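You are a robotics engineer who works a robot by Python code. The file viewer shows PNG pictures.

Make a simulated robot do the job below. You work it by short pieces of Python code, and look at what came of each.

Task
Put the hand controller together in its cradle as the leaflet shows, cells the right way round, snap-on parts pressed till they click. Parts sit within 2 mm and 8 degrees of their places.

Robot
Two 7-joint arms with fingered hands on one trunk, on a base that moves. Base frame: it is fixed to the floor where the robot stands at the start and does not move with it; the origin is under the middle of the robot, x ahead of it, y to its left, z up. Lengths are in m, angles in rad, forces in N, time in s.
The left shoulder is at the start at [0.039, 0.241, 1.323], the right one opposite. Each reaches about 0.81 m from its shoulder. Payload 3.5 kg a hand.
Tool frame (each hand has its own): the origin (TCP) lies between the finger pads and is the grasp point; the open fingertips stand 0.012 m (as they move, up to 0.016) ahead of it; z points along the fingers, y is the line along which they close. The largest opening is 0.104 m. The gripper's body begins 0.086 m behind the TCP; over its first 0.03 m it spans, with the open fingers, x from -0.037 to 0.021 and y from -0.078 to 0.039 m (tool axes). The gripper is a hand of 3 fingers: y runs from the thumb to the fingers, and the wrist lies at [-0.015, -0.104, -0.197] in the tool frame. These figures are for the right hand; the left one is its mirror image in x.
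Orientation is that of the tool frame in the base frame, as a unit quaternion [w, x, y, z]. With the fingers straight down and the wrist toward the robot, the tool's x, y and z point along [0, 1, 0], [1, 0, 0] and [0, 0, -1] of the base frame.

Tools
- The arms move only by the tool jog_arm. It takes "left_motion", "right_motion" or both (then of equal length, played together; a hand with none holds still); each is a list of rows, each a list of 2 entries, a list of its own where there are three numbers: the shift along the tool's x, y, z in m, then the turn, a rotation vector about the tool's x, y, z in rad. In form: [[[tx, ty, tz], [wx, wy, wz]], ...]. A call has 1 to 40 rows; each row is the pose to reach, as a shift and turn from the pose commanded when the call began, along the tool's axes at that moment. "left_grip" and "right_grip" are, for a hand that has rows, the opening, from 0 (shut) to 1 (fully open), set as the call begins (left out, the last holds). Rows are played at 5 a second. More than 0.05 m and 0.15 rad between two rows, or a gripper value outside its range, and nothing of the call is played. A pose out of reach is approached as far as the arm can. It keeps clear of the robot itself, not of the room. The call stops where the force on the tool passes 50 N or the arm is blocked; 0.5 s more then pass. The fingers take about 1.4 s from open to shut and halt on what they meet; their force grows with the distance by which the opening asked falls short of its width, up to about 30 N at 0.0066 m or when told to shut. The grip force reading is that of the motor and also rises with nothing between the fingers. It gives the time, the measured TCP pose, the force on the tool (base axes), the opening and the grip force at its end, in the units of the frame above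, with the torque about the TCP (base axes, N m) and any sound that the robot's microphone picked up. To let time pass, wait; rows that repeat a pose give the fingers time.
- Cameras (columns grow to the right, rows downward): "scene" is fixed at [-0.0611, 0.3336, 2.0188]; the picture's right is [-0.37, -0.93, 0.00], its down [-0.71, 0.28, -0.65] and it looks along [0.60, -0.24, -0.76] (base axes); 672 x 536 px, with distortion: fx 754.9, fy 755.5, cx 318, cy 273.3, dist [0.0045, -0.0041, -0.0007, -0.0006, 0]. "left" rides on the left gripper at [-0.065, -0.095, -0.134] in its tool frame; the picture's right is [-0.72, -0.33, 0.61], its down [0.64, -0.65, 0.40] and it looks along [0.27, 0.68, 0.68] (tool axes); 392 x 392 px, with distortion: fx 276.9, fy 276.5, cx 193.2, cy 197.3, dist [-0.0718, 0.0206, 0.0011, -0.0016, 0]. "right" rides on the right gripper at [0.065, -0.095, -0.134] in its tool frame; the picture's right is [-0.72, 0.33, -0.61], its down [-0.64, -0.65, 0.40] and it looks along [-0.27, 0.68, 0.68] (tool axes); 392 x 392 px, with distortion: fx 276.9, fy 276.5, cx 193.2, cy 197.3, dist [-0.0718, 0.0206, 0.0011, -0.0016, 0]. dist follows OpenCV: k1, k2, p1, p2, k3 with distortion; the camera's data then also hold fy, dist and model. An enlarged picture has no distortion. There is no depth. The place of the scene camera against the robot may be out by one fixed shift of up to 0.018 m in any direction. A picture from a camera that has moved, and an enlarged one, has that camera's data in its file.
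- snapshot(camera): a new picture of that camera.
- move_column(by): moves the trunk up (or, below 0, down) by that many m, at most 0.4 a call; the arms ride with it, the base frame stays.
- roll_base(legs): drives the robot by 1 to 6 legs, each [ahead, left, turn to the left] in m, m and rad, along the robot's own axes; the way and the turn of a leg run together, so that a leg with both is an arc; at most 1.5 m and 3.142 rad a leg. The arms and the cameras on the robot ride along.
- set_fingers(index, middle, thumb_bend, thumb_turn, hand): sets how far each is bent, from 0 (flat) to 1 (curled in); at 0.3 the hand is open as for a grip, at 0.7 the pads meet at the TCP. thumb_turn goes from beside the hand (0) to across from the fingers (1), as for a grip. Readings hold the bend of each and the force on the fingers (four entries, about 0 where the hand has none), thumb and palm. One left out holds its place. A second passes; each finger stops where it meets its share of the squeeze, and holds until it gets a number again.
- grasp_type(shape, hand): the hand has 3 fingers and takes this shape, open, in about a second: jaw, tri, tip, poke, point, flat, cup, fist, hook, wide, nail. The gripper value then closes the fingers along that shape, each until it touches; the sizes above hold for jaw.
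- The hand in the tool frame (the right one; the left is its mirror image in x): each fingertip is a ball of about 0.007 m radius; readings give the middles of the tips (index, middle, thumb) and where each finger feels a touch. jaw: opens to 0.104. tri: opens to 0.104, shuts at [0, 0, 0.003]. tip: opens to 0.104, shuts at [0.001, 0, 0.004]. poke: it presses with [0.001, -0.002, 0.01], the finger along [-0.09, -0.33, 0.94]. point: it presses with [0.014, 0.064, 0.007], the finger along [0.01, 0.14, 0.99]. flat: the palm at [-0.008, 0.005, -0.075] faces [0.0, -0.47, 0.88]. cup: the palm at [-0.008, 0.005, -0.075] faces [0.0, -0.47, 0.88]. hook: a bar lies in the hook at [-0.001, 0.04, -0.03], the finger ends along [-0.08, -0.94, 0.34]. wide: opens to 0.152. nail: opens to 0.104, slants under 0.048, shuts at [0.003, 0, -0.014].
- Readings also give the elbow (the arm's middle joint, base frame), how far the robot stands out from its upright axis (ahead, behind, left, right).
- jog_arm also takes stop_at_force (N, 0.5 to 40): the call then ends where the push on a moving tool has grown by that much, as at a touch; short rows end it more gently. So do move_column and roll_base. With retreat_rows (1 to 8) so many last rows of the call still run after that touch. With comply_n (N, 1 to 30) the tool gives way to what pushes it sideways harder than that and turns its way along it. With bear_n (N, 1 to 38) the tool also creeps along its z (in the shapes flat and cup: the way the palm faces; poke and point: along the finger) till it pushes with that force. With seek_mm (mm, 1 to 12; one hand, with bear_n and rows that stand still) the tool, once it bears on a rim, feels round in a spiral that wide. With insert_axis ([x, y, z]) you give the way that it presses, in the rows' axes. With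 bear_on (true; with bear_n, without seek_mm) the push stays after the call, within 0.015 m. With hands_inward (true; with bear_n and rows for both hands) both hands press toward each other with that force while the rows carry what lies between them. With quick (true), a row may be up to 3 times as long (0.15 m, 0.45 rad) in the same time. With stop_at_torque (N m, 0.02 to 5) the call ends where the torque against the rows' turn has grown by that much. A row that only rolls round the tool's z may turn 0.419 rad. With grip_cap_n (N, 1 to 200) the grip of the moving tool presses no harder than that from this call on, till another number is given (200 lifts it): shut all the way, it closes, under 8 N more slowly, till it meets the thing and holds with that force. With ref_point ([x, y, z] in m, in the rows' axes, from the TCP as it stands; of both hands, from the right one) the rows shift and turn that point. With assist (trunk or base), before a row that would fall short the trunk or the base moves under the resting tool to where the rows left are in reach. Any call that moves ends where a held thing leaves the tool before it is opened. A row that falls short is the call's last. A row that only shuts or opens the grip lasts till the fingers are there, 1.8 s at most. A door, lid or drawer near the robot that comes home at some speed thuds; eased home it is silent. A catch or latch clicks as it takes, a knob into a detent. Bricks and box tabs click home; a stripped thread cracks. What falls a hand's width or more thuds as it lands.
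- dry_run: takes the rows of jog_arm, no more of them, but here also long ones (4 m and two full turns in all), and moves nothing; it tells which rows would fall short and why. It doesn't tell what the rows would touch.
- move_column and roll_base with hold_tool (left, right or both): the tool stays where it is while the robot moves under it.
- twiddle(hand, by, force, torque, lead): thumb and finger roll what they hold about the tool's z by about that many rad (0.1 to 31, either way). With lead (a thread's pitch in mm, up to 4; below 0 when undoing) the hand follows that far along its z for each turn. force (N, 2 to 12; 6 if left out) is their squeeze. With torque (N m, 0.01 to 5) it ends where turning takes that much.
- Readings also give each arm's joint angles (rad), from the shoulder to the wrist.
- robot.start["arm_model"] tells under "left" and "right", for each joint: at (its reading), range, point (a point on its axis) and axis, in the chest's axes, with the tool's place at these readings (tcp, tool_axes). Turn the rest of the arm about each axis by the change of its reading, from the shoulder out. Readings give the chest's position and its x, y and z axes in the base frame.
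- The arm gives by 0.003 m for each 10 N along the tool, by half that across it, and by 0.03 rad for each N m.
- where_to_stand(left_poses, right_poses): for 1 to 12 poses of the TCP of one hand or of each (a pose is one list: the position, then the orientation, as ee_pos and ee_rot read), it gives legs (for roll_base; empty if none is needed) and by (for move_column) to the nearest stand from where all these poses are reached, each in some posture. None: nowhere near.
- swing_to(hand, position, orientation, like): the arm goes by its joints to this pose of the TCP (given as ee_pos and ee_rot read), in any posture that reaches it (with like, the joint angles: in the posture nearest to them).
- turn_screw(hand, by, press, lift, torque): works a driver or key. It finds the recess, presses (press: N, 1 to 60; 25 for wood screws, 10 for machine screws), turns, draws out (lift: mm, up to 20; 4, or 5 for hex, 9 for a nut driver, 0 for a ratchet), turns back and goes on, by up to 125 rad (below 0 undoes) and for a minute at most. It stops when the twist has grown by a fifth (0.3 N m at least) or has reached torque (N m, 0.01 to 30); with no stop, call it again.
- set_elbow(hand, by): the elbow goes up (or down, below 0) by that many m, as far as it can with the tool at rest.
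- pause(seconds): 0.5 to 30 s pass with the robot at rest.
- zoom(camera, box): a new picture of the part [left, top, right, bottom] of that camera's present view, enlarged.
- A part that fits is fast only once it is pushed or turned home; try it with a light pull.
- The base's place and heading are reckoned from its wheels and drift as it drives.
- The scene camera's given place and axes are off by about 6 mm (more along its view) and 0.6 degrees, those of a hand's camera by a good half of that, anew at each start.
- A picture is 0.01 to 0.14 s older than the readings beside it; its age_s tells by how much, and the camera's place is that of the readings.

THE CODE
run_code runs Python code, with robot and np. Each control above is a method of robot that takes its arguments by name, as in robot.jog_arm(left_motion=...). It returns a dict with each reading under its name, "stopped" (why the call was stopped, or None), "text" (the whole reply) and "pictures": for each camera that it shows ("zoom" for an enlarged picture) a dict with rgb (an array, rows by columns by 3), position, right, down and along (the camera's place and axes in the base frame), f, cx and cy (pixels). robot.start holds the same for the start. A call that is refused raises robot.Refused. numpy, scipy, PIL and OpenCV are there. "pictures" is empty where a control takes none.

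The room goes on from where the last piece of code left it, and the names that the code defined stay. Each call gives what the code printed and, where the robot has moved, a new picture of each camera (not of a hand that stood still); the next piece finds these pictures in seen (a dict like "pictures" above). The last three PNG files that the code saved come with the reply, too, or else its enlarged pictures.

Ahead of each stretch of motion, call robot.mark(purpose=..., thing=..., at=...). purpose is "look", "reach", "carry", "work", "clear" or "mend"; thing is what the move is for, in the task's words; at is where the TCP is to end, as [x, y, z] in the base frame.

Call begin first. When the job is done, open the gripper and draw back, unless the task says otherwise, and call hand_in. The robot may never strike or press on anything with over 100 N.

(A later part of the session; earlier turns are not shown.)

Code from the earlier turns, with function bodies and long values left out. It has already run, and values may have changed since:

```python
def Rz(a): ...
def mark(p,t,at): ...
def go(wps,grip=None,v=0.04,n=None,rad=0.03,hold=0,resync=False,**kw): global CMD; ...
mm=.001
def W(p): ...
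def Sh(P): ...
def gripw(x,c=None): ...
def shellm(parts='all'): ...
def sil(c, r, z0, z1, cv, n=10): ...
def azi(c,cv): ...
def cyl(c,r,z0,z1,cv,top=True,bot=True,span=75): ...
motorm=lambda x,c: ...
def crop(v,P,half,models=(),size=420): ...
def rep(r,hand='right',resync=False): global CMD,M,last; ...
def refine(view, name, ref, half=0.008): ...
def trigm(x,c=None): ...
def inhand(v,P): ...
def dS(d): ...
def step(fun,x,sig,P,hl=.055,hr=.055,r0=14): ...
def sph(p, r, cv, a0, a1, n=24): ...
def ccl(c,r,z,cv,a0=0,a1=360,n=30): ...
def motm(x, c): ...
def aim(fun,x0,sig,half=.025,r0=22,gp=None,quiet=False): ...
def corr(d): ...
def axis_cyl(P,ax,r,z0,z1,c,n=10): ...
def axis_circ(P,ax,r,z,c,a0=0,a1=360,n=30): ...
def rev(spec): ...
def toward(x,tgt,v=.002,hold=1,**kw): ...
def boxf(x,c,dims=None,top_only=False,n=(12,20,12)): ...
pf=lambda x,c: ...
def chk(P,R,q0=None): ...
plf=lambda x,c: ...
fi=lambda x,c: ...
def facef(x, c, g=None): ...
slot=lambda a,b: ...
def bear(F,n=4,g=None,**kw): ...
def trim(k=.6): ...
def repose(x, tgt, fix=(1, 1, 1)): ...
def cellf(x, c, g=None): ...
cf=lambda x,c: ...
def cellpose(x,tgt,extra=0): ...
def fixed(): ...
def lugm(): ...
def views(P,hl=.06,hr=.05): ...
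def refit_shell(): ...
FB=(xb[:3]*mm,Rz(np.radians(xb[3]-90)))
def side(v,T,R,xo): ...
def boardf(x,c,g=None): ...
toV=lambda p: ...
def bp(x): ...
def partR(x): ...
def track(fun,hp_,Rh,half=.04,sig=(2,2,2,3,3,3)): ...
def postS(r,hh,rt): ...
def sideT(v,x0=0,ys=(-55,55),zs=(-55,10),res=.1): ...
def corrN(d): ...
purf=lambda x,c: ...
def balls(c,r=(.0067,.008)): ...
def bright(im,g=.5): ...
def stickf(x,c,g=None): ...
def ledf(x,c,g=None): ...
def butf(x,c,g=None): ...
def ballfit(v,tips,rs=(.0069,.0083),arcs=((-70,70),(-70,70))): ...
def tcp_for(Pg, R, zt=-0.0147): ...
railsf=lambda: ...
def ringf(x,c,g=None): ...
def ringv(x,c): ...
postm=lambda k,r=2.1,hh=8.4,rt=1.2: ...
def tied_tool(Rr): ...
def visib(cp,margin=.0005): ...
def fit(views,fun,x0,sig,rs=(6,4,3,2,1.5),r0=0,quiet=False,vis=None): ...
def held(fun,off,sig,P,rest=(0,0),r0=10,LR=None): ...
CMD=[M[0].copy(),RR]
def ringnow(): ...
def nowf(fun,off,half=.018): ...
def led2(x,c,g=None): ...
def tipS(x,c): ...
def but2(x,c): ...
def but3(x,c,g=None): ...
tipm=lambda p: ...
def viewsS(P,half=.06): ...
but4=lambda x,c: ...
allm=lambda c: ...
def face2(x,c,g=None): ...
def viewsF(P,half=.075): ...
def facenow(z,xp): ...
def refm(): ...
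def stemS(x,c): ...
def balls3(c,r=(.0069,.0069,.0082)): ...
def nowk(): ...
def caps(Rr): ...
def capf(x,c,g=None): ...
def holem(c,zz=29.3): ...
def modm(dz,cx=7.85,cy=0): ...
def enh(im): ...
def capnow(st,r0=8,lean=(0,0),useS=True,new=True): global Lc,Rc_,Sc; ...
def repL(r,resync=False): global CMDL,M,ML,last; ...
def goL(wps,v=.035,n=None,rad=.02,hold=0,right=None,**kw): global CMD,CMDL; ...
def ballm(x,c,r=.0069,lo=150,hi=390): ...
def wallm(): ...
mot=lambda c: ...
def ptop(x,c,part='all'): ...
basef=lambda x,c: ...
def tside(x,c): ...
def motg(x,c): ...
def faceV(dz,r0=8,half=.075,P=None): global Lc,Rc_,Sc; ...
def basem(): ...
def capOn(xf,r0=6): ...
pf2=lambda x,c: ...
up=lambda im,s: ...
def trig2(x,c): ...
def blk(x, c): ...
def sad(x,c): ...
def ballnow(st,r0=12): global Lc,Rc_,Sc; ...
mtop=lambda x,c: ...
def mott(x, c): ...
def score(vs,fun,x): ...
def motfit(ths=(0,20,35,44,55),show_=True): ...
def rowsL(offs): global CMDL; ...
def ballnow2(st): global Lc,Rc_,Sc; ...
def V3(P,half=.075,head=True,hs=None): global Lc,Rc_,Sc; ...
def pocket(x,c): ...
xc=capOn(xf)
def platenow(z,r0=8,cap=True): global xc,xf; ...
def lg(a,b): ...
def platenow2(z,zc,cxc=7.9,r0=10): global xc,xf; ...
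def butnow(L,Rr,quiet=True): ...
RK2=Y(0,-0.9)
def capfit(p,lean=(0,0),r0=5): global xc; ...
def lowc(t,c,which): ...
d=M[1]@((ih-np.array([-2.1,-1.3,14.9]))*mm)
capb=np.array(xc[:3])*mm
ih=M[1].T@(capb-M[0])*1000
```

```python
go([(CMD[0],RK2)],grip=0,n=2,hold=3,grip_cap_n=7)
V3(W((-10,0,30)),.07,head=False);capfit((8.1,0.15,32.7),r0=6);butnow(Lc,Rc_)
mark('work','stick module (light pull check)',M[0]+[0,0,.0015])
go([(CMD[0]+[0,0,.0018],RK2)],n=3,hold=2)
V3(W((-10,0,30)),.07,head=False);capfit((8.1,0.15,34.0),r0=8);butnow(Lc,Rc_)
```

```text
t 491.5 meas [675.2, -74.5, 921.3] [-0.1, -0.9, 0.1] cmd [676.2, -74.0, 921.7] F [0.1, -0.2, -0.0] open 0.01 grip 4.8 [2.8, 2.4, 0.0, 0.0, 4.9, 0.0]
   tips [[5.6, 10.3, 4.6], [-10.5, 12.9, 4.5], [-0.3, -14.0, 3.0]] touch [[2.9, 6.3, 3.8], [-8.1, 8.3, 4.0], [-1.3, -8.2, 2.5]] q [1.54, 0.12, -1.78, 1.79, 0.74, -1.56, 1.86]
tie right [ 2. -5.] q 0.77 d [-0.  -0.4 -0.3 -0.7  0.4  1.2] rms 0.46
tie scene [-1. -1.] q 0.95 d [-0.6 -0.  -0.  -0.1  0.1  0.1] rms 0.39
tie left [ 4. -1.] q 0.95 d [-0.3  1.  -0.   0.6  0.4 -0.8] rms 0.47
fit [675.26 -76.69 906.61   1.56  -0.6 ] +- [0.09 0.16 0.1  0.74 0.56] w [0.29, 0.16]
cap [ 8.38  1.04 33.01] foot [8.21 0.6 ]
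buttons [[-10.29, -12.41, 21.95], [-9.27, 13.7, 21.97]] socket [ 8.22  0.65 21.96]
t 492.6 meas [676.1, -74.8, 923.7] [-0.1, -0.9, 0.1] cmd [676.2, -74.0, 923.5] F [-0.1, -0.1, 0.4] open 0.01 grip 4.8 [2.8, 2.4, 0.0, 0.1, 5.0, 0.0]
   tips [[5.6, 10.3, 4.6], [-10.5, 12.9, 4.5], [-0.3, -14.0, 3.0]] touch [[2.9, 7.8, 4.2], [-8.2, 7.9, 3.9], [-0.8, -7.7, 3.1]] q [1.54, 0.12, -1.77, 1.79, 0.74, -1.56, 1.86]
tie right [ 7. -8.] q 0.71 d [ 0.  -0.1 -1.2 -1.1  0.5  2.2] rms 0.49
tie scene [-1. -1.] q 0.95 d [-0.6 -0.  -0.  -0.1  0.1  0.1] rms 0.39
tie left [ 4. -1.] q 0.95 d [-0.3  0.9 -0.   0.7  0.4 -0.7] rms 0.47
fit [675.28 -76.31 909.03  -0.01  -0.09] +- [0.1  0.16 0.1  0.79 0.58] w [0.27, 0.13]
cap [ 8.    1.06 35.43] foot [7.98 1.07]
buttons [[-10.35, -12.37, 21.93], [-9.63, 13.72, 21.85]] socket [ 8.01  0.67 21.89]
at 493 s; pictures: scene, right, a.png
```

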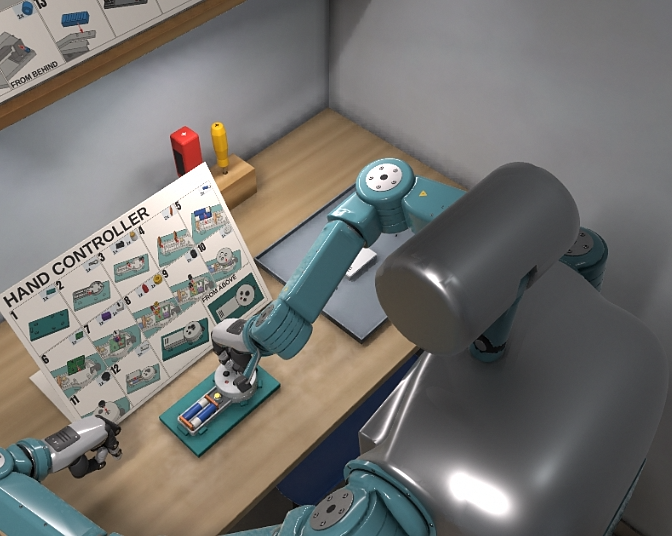

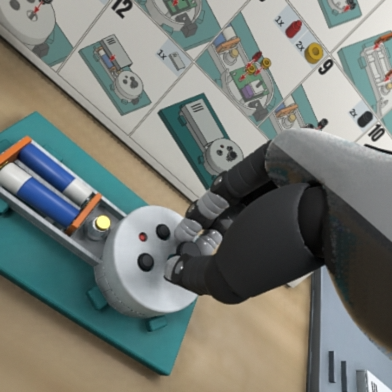

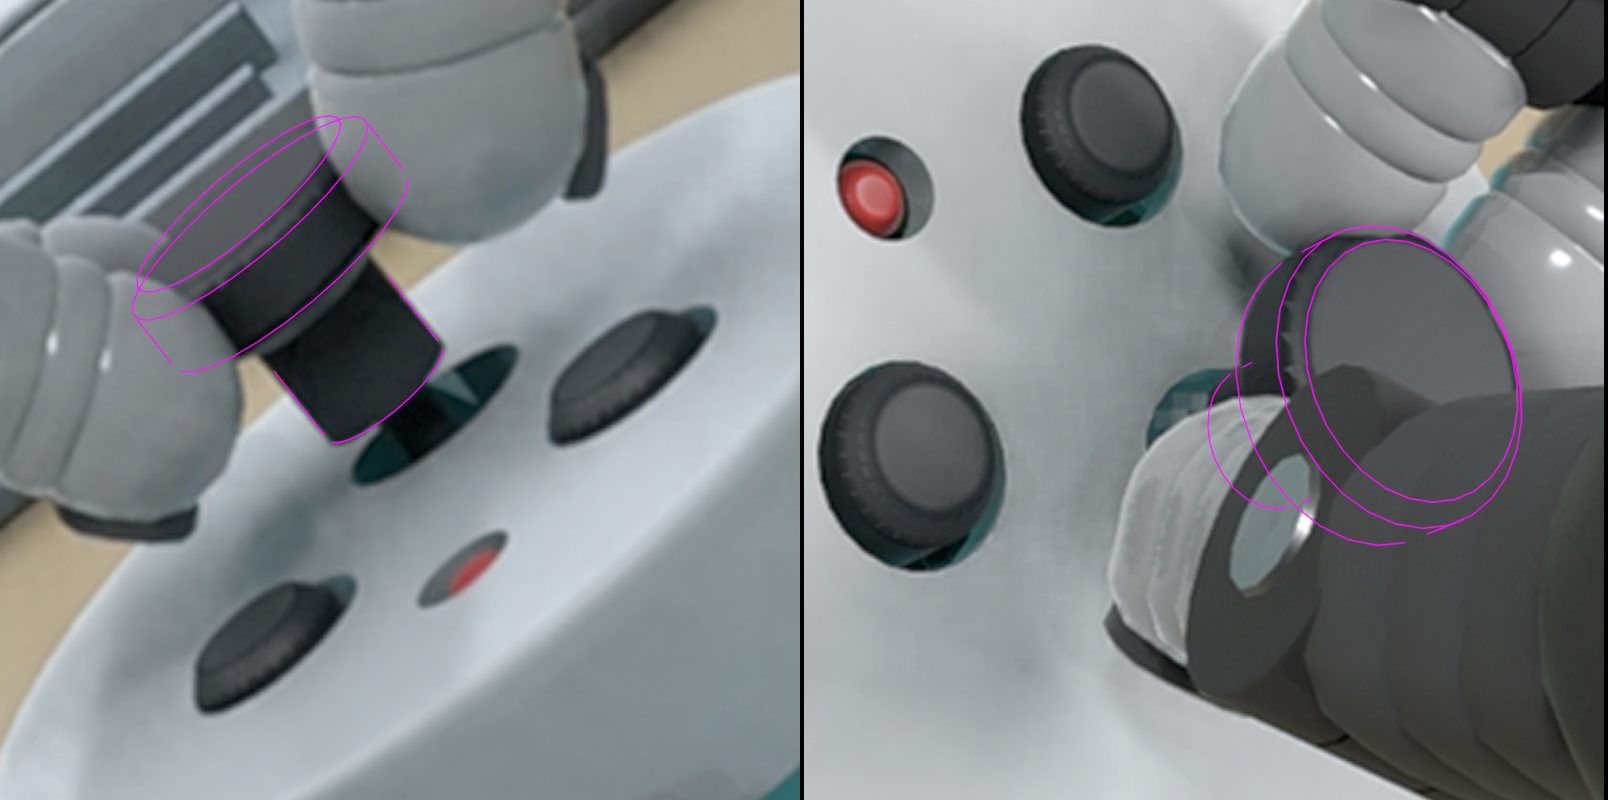

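```python
mark('work','stick module (pressed through its thumb cap)',M[0]+[-.0006,0,-.003])
go([(CMD[0]+[-.0008,0,-.0023],RK2)],grip=0,n=4,hold=3,grip_cap_n=14)
V3(W((-10,0,30)),.07,head=False);capfit((8.1,0.5,33.5),r0=7);butnow(Lc,Rc_)
```

```text
t 494.5 meas [675.6, -75.5, 921.5] [-0.1, -0.9, 0.1] cmd [675.4, -74.0, 921.2] F [0.2, 0.2, 1.8] open 0.0083 grip 10.0 [5.0, 5.2, 0.1, 0.0, 10.0, 0.0]
   tips [[6.8, 10.0, 4.2], [-10.7, 12.6, 4.0], [-0.5, -11.6, 3.2]] touch [[3.2, 7.8, 4.1], [-7.6, 8.9, 3.6], [-1.1, -7.9, 3.1]] q [1.54, 0.12, -1.78, 1.79, 0.74, -1.56, 1.86]
tie right [10. -4.] q 0.73 d [-1.5  0.7 -0.6  0.1  1.4  1.4] rms 0.47
tie scene [-1. -1.] q 0.95 d [-0.6 -0.  -0.1 -0.1  0.1  0.1] rms 0.40
tie left [ 4. -1.] q 0.95 d [-0.2  0.7 -0.1  0.6  0.6 -0.9] rms 0.48
fit [675.24 -76.88 907.19   1.23  -0.18] +- [0.12 0.25 0.11 0.94 0.79] w [0.19, 0.1]
cap [ 8.58  1.02 33.59] foot [8.53 0.67]
buttons [[-10.18, -12.31, 21.94], [-9.52, 13.81, 21.9]] socket [ 8.15  0.75 21.92]
at 494 s; pictures: scene, a.png
```

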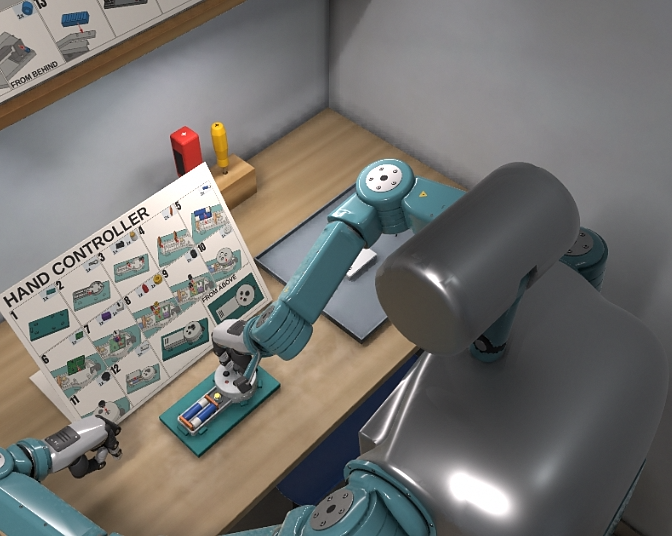

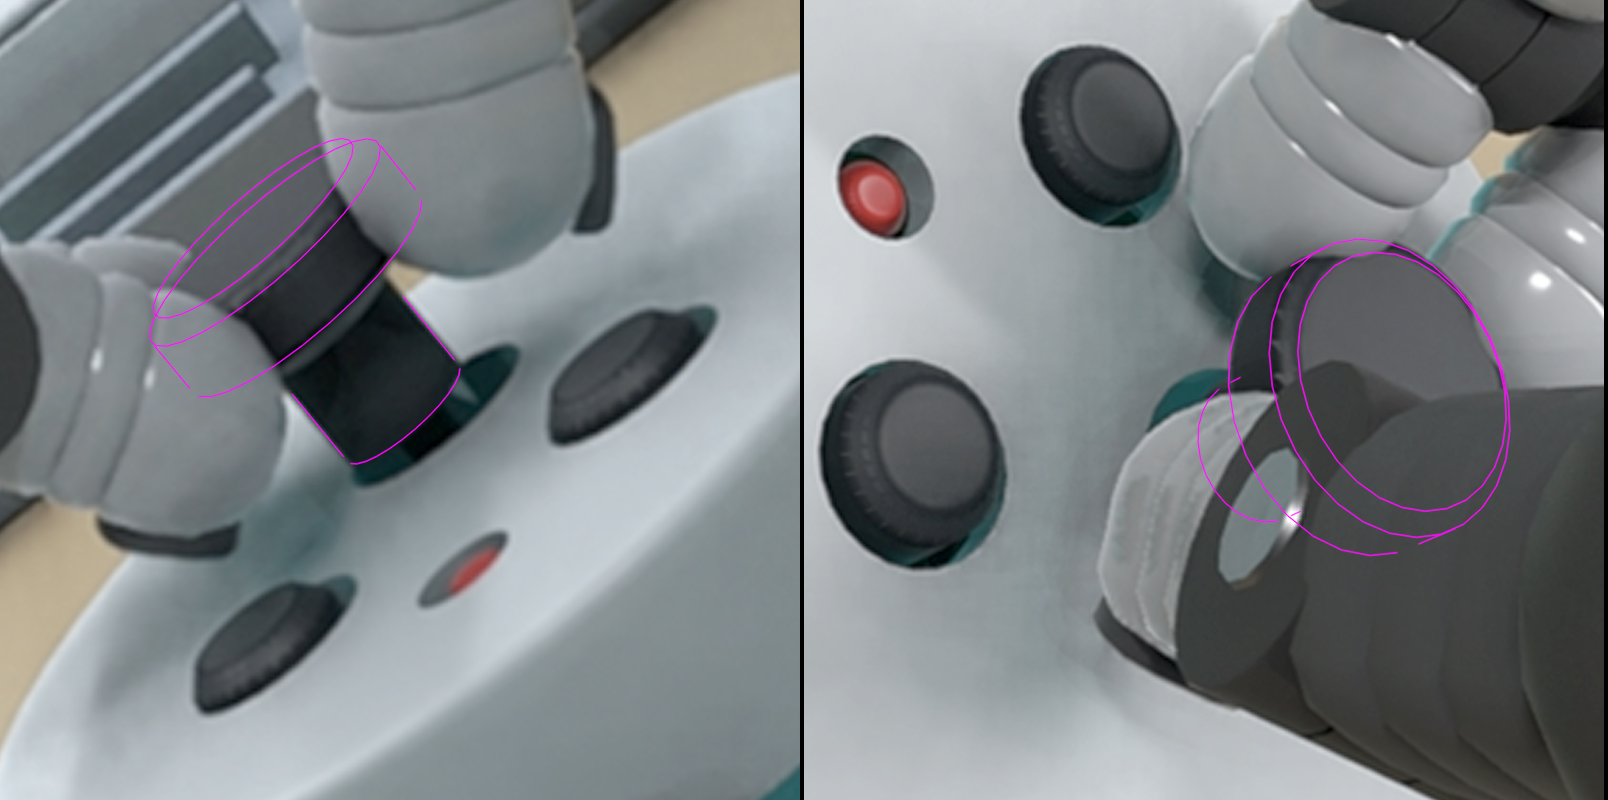

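```python
rw=[[[0,-0.0005,0],[0,0,0]]]+[[[0,-0.0009,0],[0,0,0]]]*4
r=rep(robot.jog_arm(right_motion=rw,bear_n=9));CMD[0]=M[0]+[0,0,-.0025]
V3(W((-10,0,30)),.07,head=False);capfit((8.1,0.5,32.2),r0=8);butnow(Lc,Rc_)
```

```text
t 495.8 meas [674.3, -74.3, 918.8] [-0.1, -1.2, 0.2] cmd [675.4, -74.0, 921.2] F [0.0, -0.6, 7.3] open 0.0102 grip 13.5 [7.9, 8.9, 0.1, 0.1, 14.2, 0.0]
   tips [[5.7, 9.1, 3.5], [-11.0, 11.9, 3.0], [-0.5, -11.6, 3.2]] touch [[2.4, 6.1, 3.6], [-8.2, 8.2, 2.8], [-1.3, -6.9, 2.3]] q [1.53, 0.12, -1.78, 1.79, 0.72, -1.56, 1.86]
tie right [ 6. -4.] q 0.76 d [-0.1  0.5  0.   0.1  0.8  1.7] rms 0.51
tie scene [-1. -1.] q 0.95 d [-0.6 -0.  -0.  -0.1  0.1  0.1] rms 0.40
tie left [ 4. -1.] q 0.95 d [-0.5  0.9 -0.1  0.5  0.3 -0.2] rms 0.47
fit [674.43 -76.46 905.95   0.52  -0.53] +- [0.16 0.24 0.13 1.03 0.82] w [0.12, 0.09]
cap [ 8.15  0.21 32.35] foot [8.   0.07]
buttons [[-10.39, -12.46, 21.96], [-9.37, 13.66, 21.89]] socket [ 8.12  0.6  21.92]
at 496 s; pictures: scene, a.png
```

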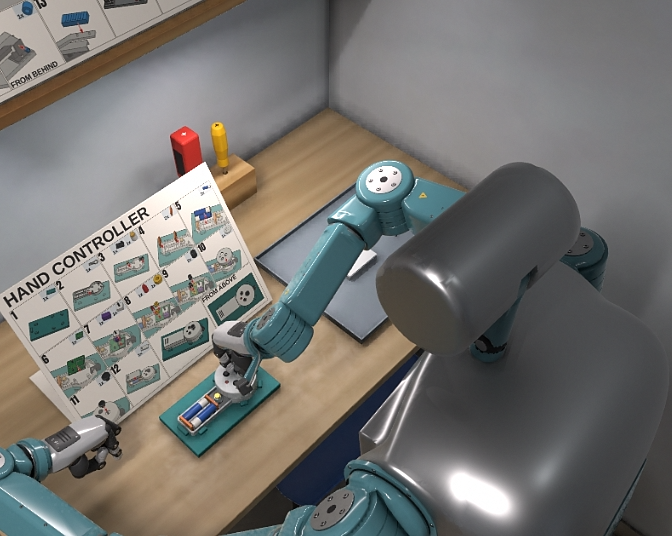

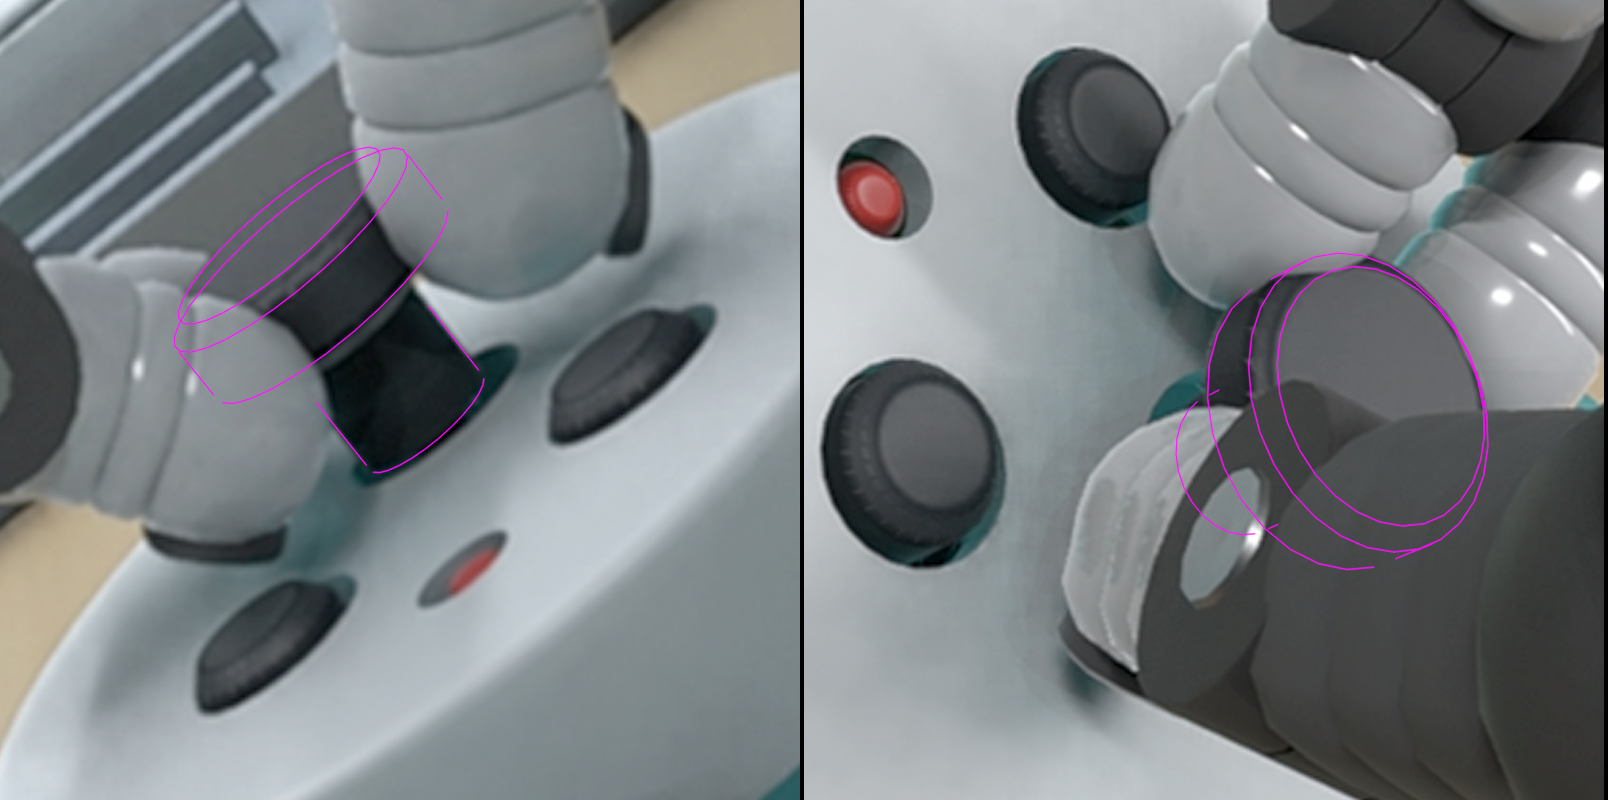

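```python
capb=np.array(xc[:3])*mm
Rt_=Rz(np.radians(5.5));RK3=Rt_@RK2
arm=M[0]-capb;arm[2]=0
p0=CMD[0].copy();p1=p0+[0,0,.0032];p2=p0+[0.0004,0,.0050]+(Rt_@arm-arm)
mark('mend','stick module (square it to its frame)',p2)
go([(p1,RK2),(p2,RK3)],n=6,rad=.001,hold=2)
V3(W((-10,0,30)),.07,head=False);capfit((8.1,0.5,34.3),r0=9);butnow(Lc,Rc_)
```

```text
t 497.6 meas [674.3, -75.4, 920.2] [5.3, -0.8, -0.1] cmd [674.5, -74.3, 921.3] F [-0.1, -0.1, 1.1] open 0.0082 grip 9.7 [5.5, 6.5, 0.1, 0.1, 8.8, 0.0]
   tips [[5.3, 10.1, 4.3], [-10.7, 11.0, 4.0], [0.4, -13.6, 2.5]] touch [[2.1, 7.7, 3.5], [-8.7, 8.7, 3.9], [-1.1, -7.8, 3.1]] q [1.54, 0.15, -1.78, 1.82, 0.72, -1.5, 1.78]
tie right [ 7. -2.] q 0.84 d [-0.3  0.7  0.7  0.2  0.5  1. ] rms 0.51
tie scene [-1. -1.] q 0.95 d [-0.6 -0.  -0.  -0.1  0.1  0.1] rms 0.40
tie left [ 5. -1.] q 0.94 d [-0.3  0.5 -0.1  0.6  0.5 -0.7] rms 0.47
fit [674.39 -77.22 906.34   0.07  -0.21] +- [0.11 0.24 0.11 0.9  0.8 ] w [0.21, 0.1]
cap [ 8.91  0.16 32.74] foot [8.85 0.14]
buttons [[-9.66, -12.85, 21.95], [-9.1, 13.25, 22.05]] socket [ 8.62  0.2  22.  ]
at 498 s; pictures: scene, right, a.png
```

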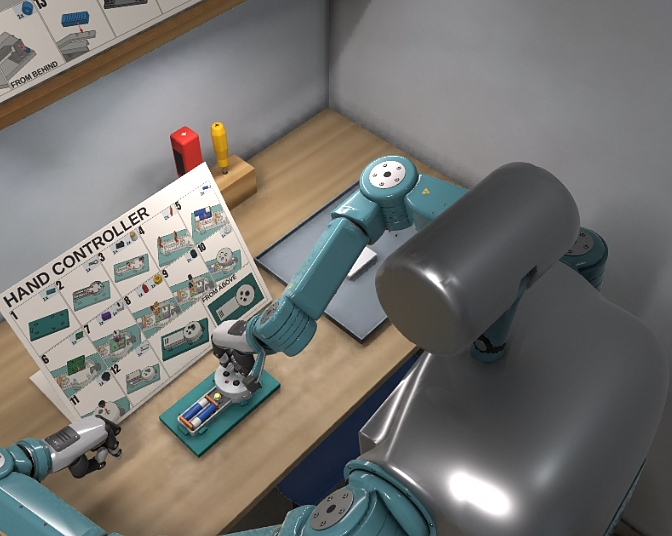

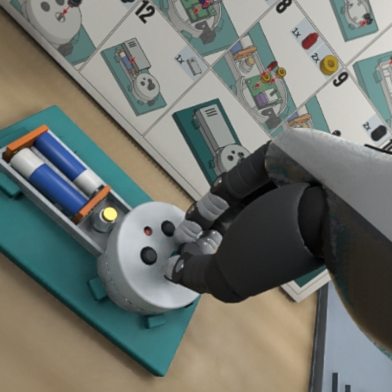

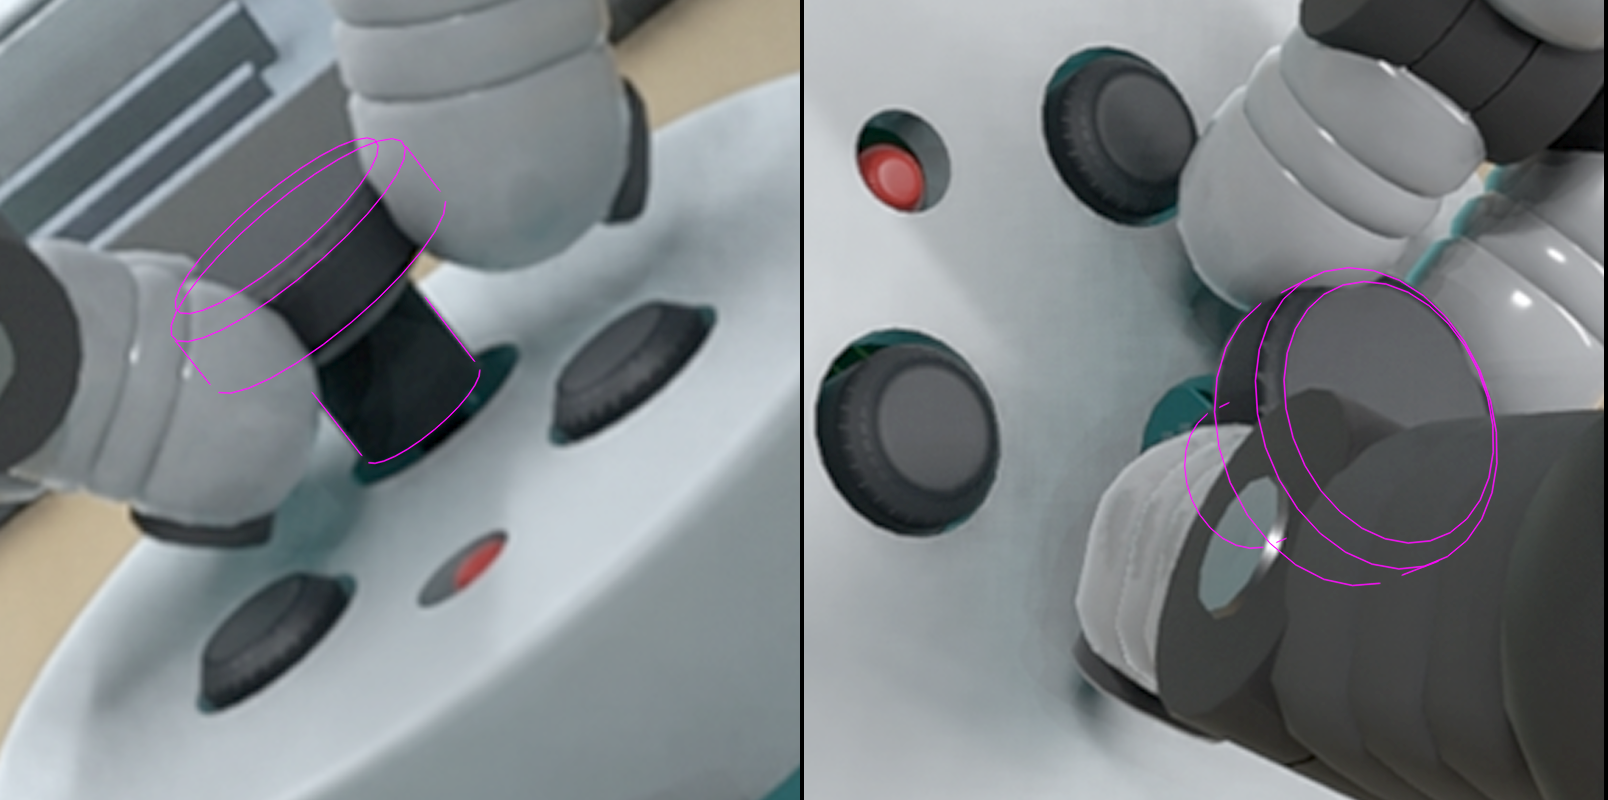

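```python
go([(CMD[0]+[0,.0003,.0035],RK3)],n=4,hold=2)
V3(W((-10,0,30)),.07,head=False);capfit((8.7,0.3,35.7),r0=9);butnow(Lc,Rc_)
```

```text
t 498.9 meas [674.4, -74.1, 923.3] [5.2, -0.8, -0.1] cmd [674.5, -74.0, 924.8] F [-0.1, 0.0, -0.1] open 0.0082 grip 10.1 [5.6, 6.2, 0.0, 0.1, 8.6, 0.1]
   tips [[5.3, 10.1, 4.3], [-10.5, 12.9, 4.0], [0.4, -13.6, 2.5]] touch [[2.1, 6.3, 4.2], [-8.7, 9.6, 4.9], [-1.2, -7.8, 3.2]] q [1.55, 0.15, -1.78, 1.82, 0.72, -1.5, 1.78]
tie right [ 4. -4.] q 0.86 d [0.3 0.2 0.1 0.1 0.3 1.1] rms 0.52
tie scene [-1. -1.] q 0.94 d [-0.6 -0.1 -0.  -0.1  0.1  0.1] rms 0.40
tie left [ 4. -1.] q 0.95 d [-0.4  0.9  0.   0.6  0.3 -0.5] rms 0.47
fit [675.14 -76.85 908.67   0.61  -0.12] +- [0.1  0.24 0.1  0.9  0.8 ] w [0.26, 0.11]
cap [ 8.54  0.92 35.07] foot [8.51 0.75]
buttons [[-10.02, -12.69, 21.92], [-9.75, 13.35, 22.05]] socket [ 8.11  0.33 21.98]
at 499 s; pictures: scene, a.png
```

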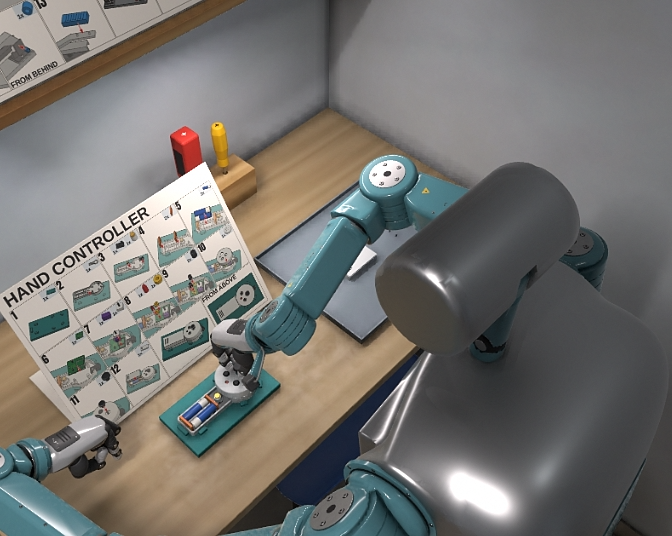

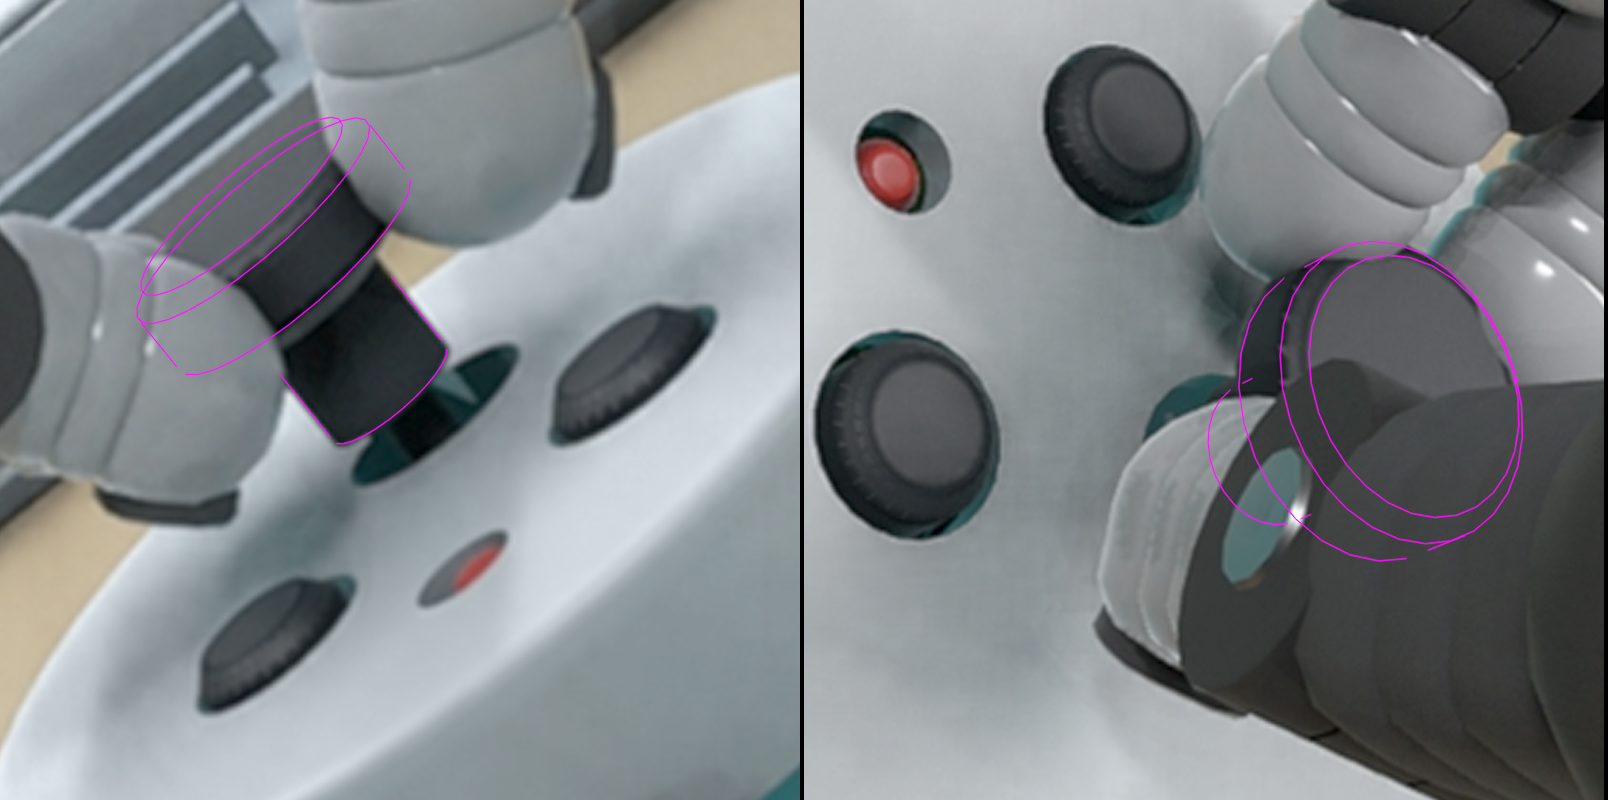

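```python
mark('work','stick module (pressed through its thumb cap)',M[0]+[-.0004,.0004,-.003])
go([(CMD[0]+dS((-.4,-.5,-.6)),RK3),(CMD[0]+dS((-.4,-.5,-2.0)),RK3)],n=4,rad=.0003,hold=3)
V3(W((-10,0,30)),.07,head=False);capfit((8.2,0.4,33.6),r0=7);butnow(Lc,Rc_)
```

```text
t 500.4 meas [673.0, -73.8, 921.4] [5.3, -0.9, -0.0] cmd [674.0, -73.6, 922.8] F [0.3, -0.0, 1.3] open 0.0082 grip 9.9 [5.6, 6.4, 0.0, 0.0, 8.8, 0.0]
   tips [[5.3, 10.1, 4.3], [-10.9, 11.5, 4.2], [0.4, -13.6, 2.5]] touch [[1.3, 6.9, 4.2], [-7.6, 8.8, 4.3], [-1.2, -7.4, 3.4]] q [1.54, 0.15, -1.78, 1.82, 0.72, -1.5, 1.78]
tie right [ 2. -5.] q 0.86 d [ 0.2  0.1  0.1 -1.1  0.3  2.6] rms 0.51
tie scene [-1. -1.] q 0.95 d [-0.6 -0.  -0.  -0.1  0.1  0.1] rms 0.40
tie left [ 4. -1.] q 0.95 d [-0.3  0.6 -0.2  0.6  0.5 -0.6] rms 0.48
fit [673.79 -76.55 907.31   0.73  -0.81] +- [0.1  0.22 0.1  0.8  0.72] w [0.25, 0.12]
cap [ 8.23 -0.43 33.71] foot [ 8.   -0.64]
buttons [[-10.16, -12.82, 21.89], [-9.84, 12.97, 21.92]] socket [ 8.    0.08 21.91]
at 500 s; pictures: scene, a.png
```

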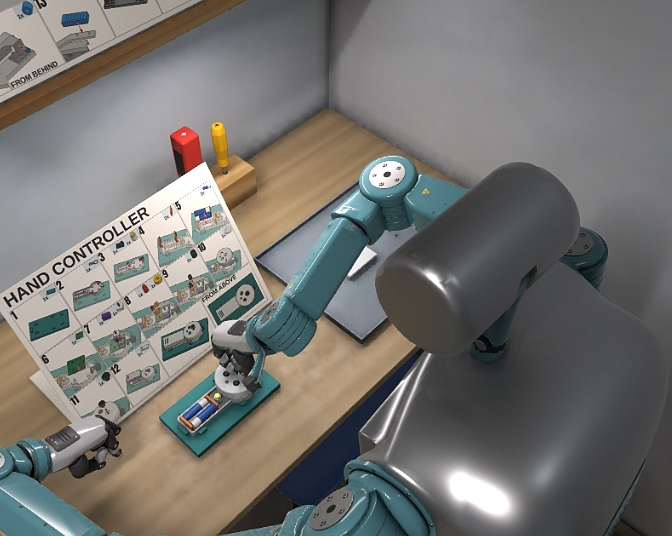

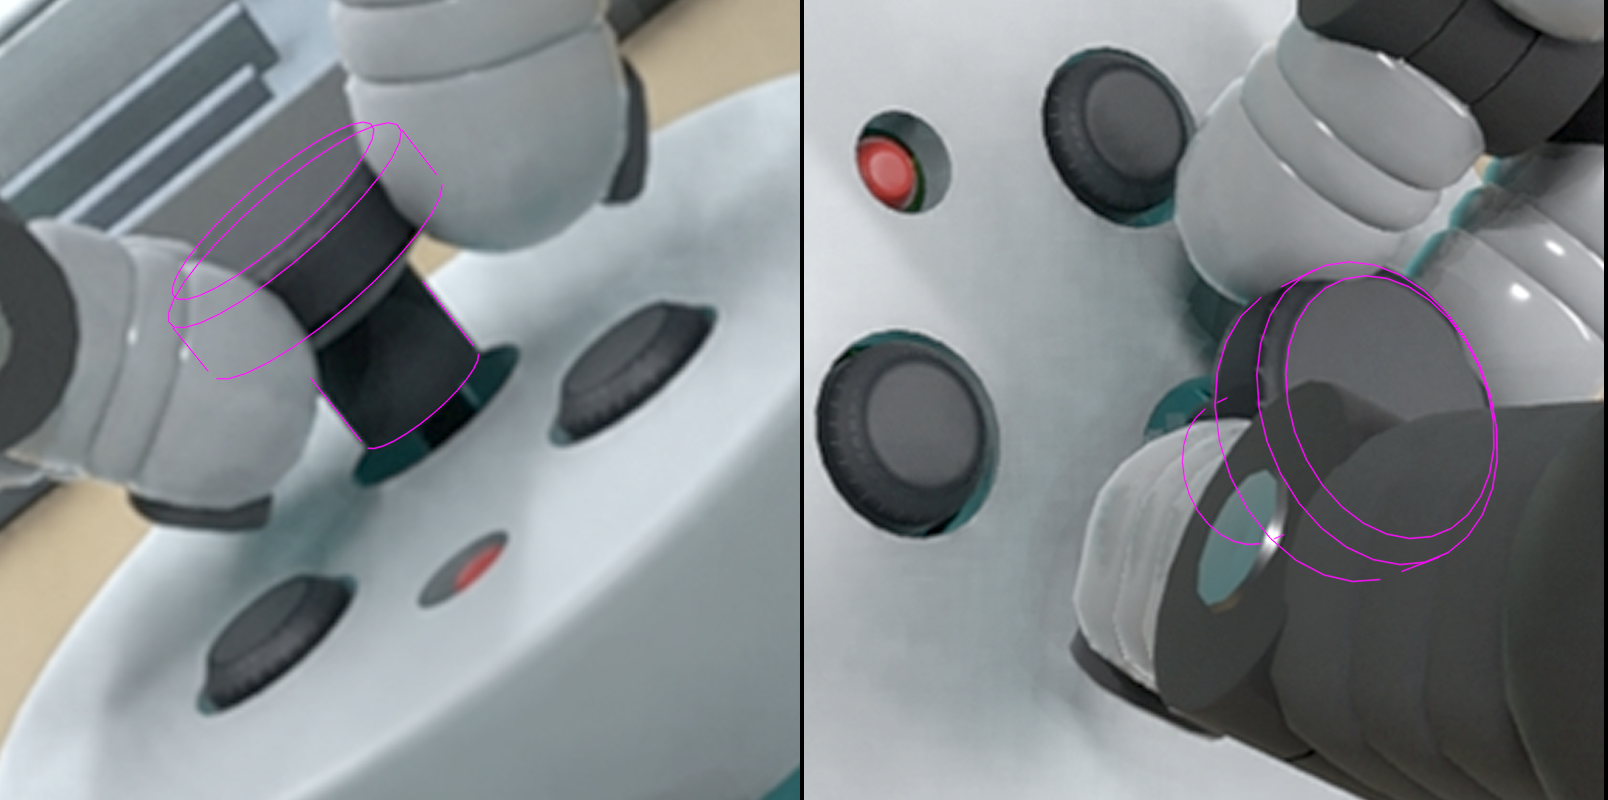

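```python
rw=[[[0,0.0002,0],[0,0,0]]]*5
r=rep(robot.jog_arm(right_motion=rw,bear_n=5));CMD[0]=M[0]+[0,0,-.0015]
V3(W((-10,0,30)),.07,head=False);capfit((8.1,0.1,32.4),r0=8);butnow(Lc,Rc_)
```

```text
t 501.8 meas [673.8, -74.0, 919.4] [5.2, -1.0, -0.1] cmd [674.0, -73.6, 922.8] F [0.0, -0.2, 3.4] open 0.0093 grip 13.9 [5.8, 9.0, 0.0, 0.1, 14.1, 0.1]
   tips [[6.7, 9.0, 4.5], [-10.9, 11.5, 4.2], [-0.5, -12.0, 3.3]] touch [[3.8, 7.0, 4.3], [-7.6, 9.0, 2.7], [-0.6, -7.3, 2.8]] q [1.54, 0.15, -1.78, 1.81, 0.71, -1.5, 1.78]
tie right [ 7. -4.] q 0.83 d [-0.7  0.2 -0.2 -0.8  1.1  2.4] rms 0.54
tie scene [-1. -1.] q 0.95 d [-0.6 -0.  -0.  -0.1  0.1  0.1] rms 0.40
tie left [ 4. -1.] q 0.95 d [-0.5  1.  -0.   0.4  0.4 -0.5] rms 0.47
fit [674.87 -75.89 905.86   0.08  -0.83] +- [0.16 0.24 0.11 0.94 0.84] w [0.14, 0.1]
cap [ 7.58  0.65 32.26] foot [7.35 0.62]
buttons [[-10.3, -12.91, 21.84], [-9.83, 13.28, 21.85]] socket [ 7.93  0.19 21.85]
at 502 s; pictures: scene, a.png
```

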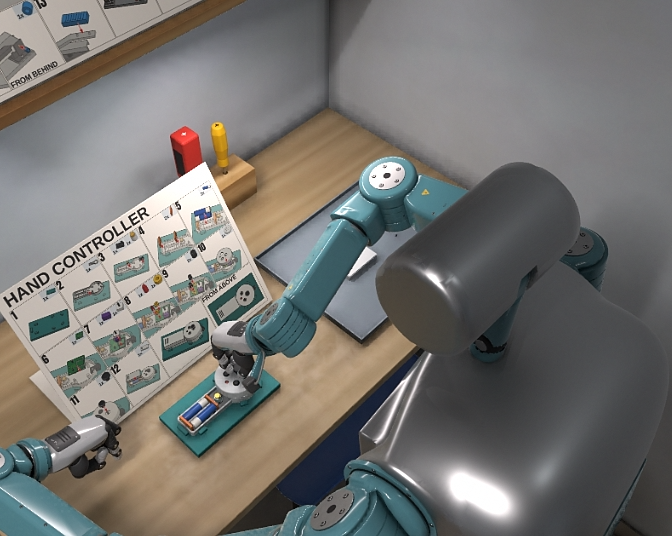

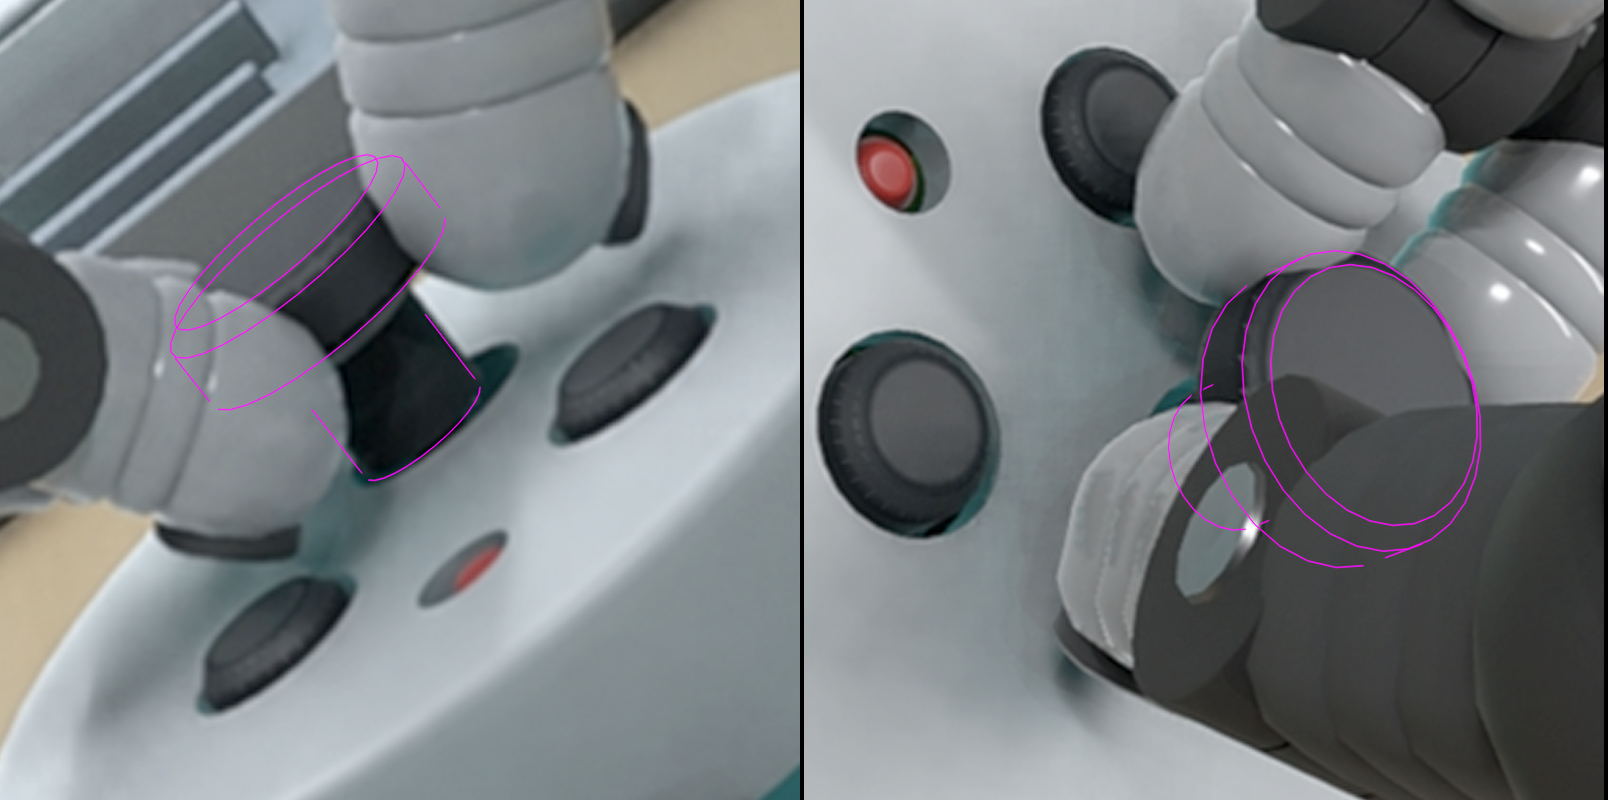

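```python
mark('clear','thumb cap',M[0]+[0,0,.001])
go([(CMD[0]+[-.0003,-.0004,.0008],RK3)],grip=.22,n=2,hold=3)
V3(W((-10,0,30)),.07,head=False);capfit((7.8,0.3,32.8),r0=8);butnow(Lc,Rc_)
```

```text
t 504.6 meas [674.7, -73.8, 917.8] [5.2, -0.8, -0.0] cmd [673.5, -74.4, 918.7] F [-0.2, 0.2, 0.1] open 0.0226 grip 0.0 [0.0, 0.1, 0.1, 0.0, 0.0, 0.1]
   tips [[5.8, 19.1, 4.0], [-11.3, 19.1, 3.2], [0.4, -19.2, 2.8]] touch [] q [1.53, 0.15, -1.78, 1.81, 0.71, -1.5, 1.78]
tie right [ 9. -6.] q 0.78 d [-0.3 -0.3  0.5 -0.8  0.2  1.1] rms 0.52
tie scene [-1. -1.] q 0.95 d [-0.6 -0.   0.  -0.1  0.1  0.1] rms 0.38
tie left [ 4. -1.] q 0.95 d [-0.4  0.9 -0.   0.6  0.3 -0.5] rms 0.47
fit [675.11 -76.23 906.34  -0.4   -0.2 ] +- [0.08 0.11 0.07 0.38 0.44] w [0.5, 0.33]
cap [ 7.92  0.89 32.74] foot [7.86 1.  ]
buttons [[-10.34, -12.2, 21.92], [-9.99, 13.77, 21.73]] socket [ 7.83  0.78 21.83]
at 505 s; pictures: scene, right, a.png
```

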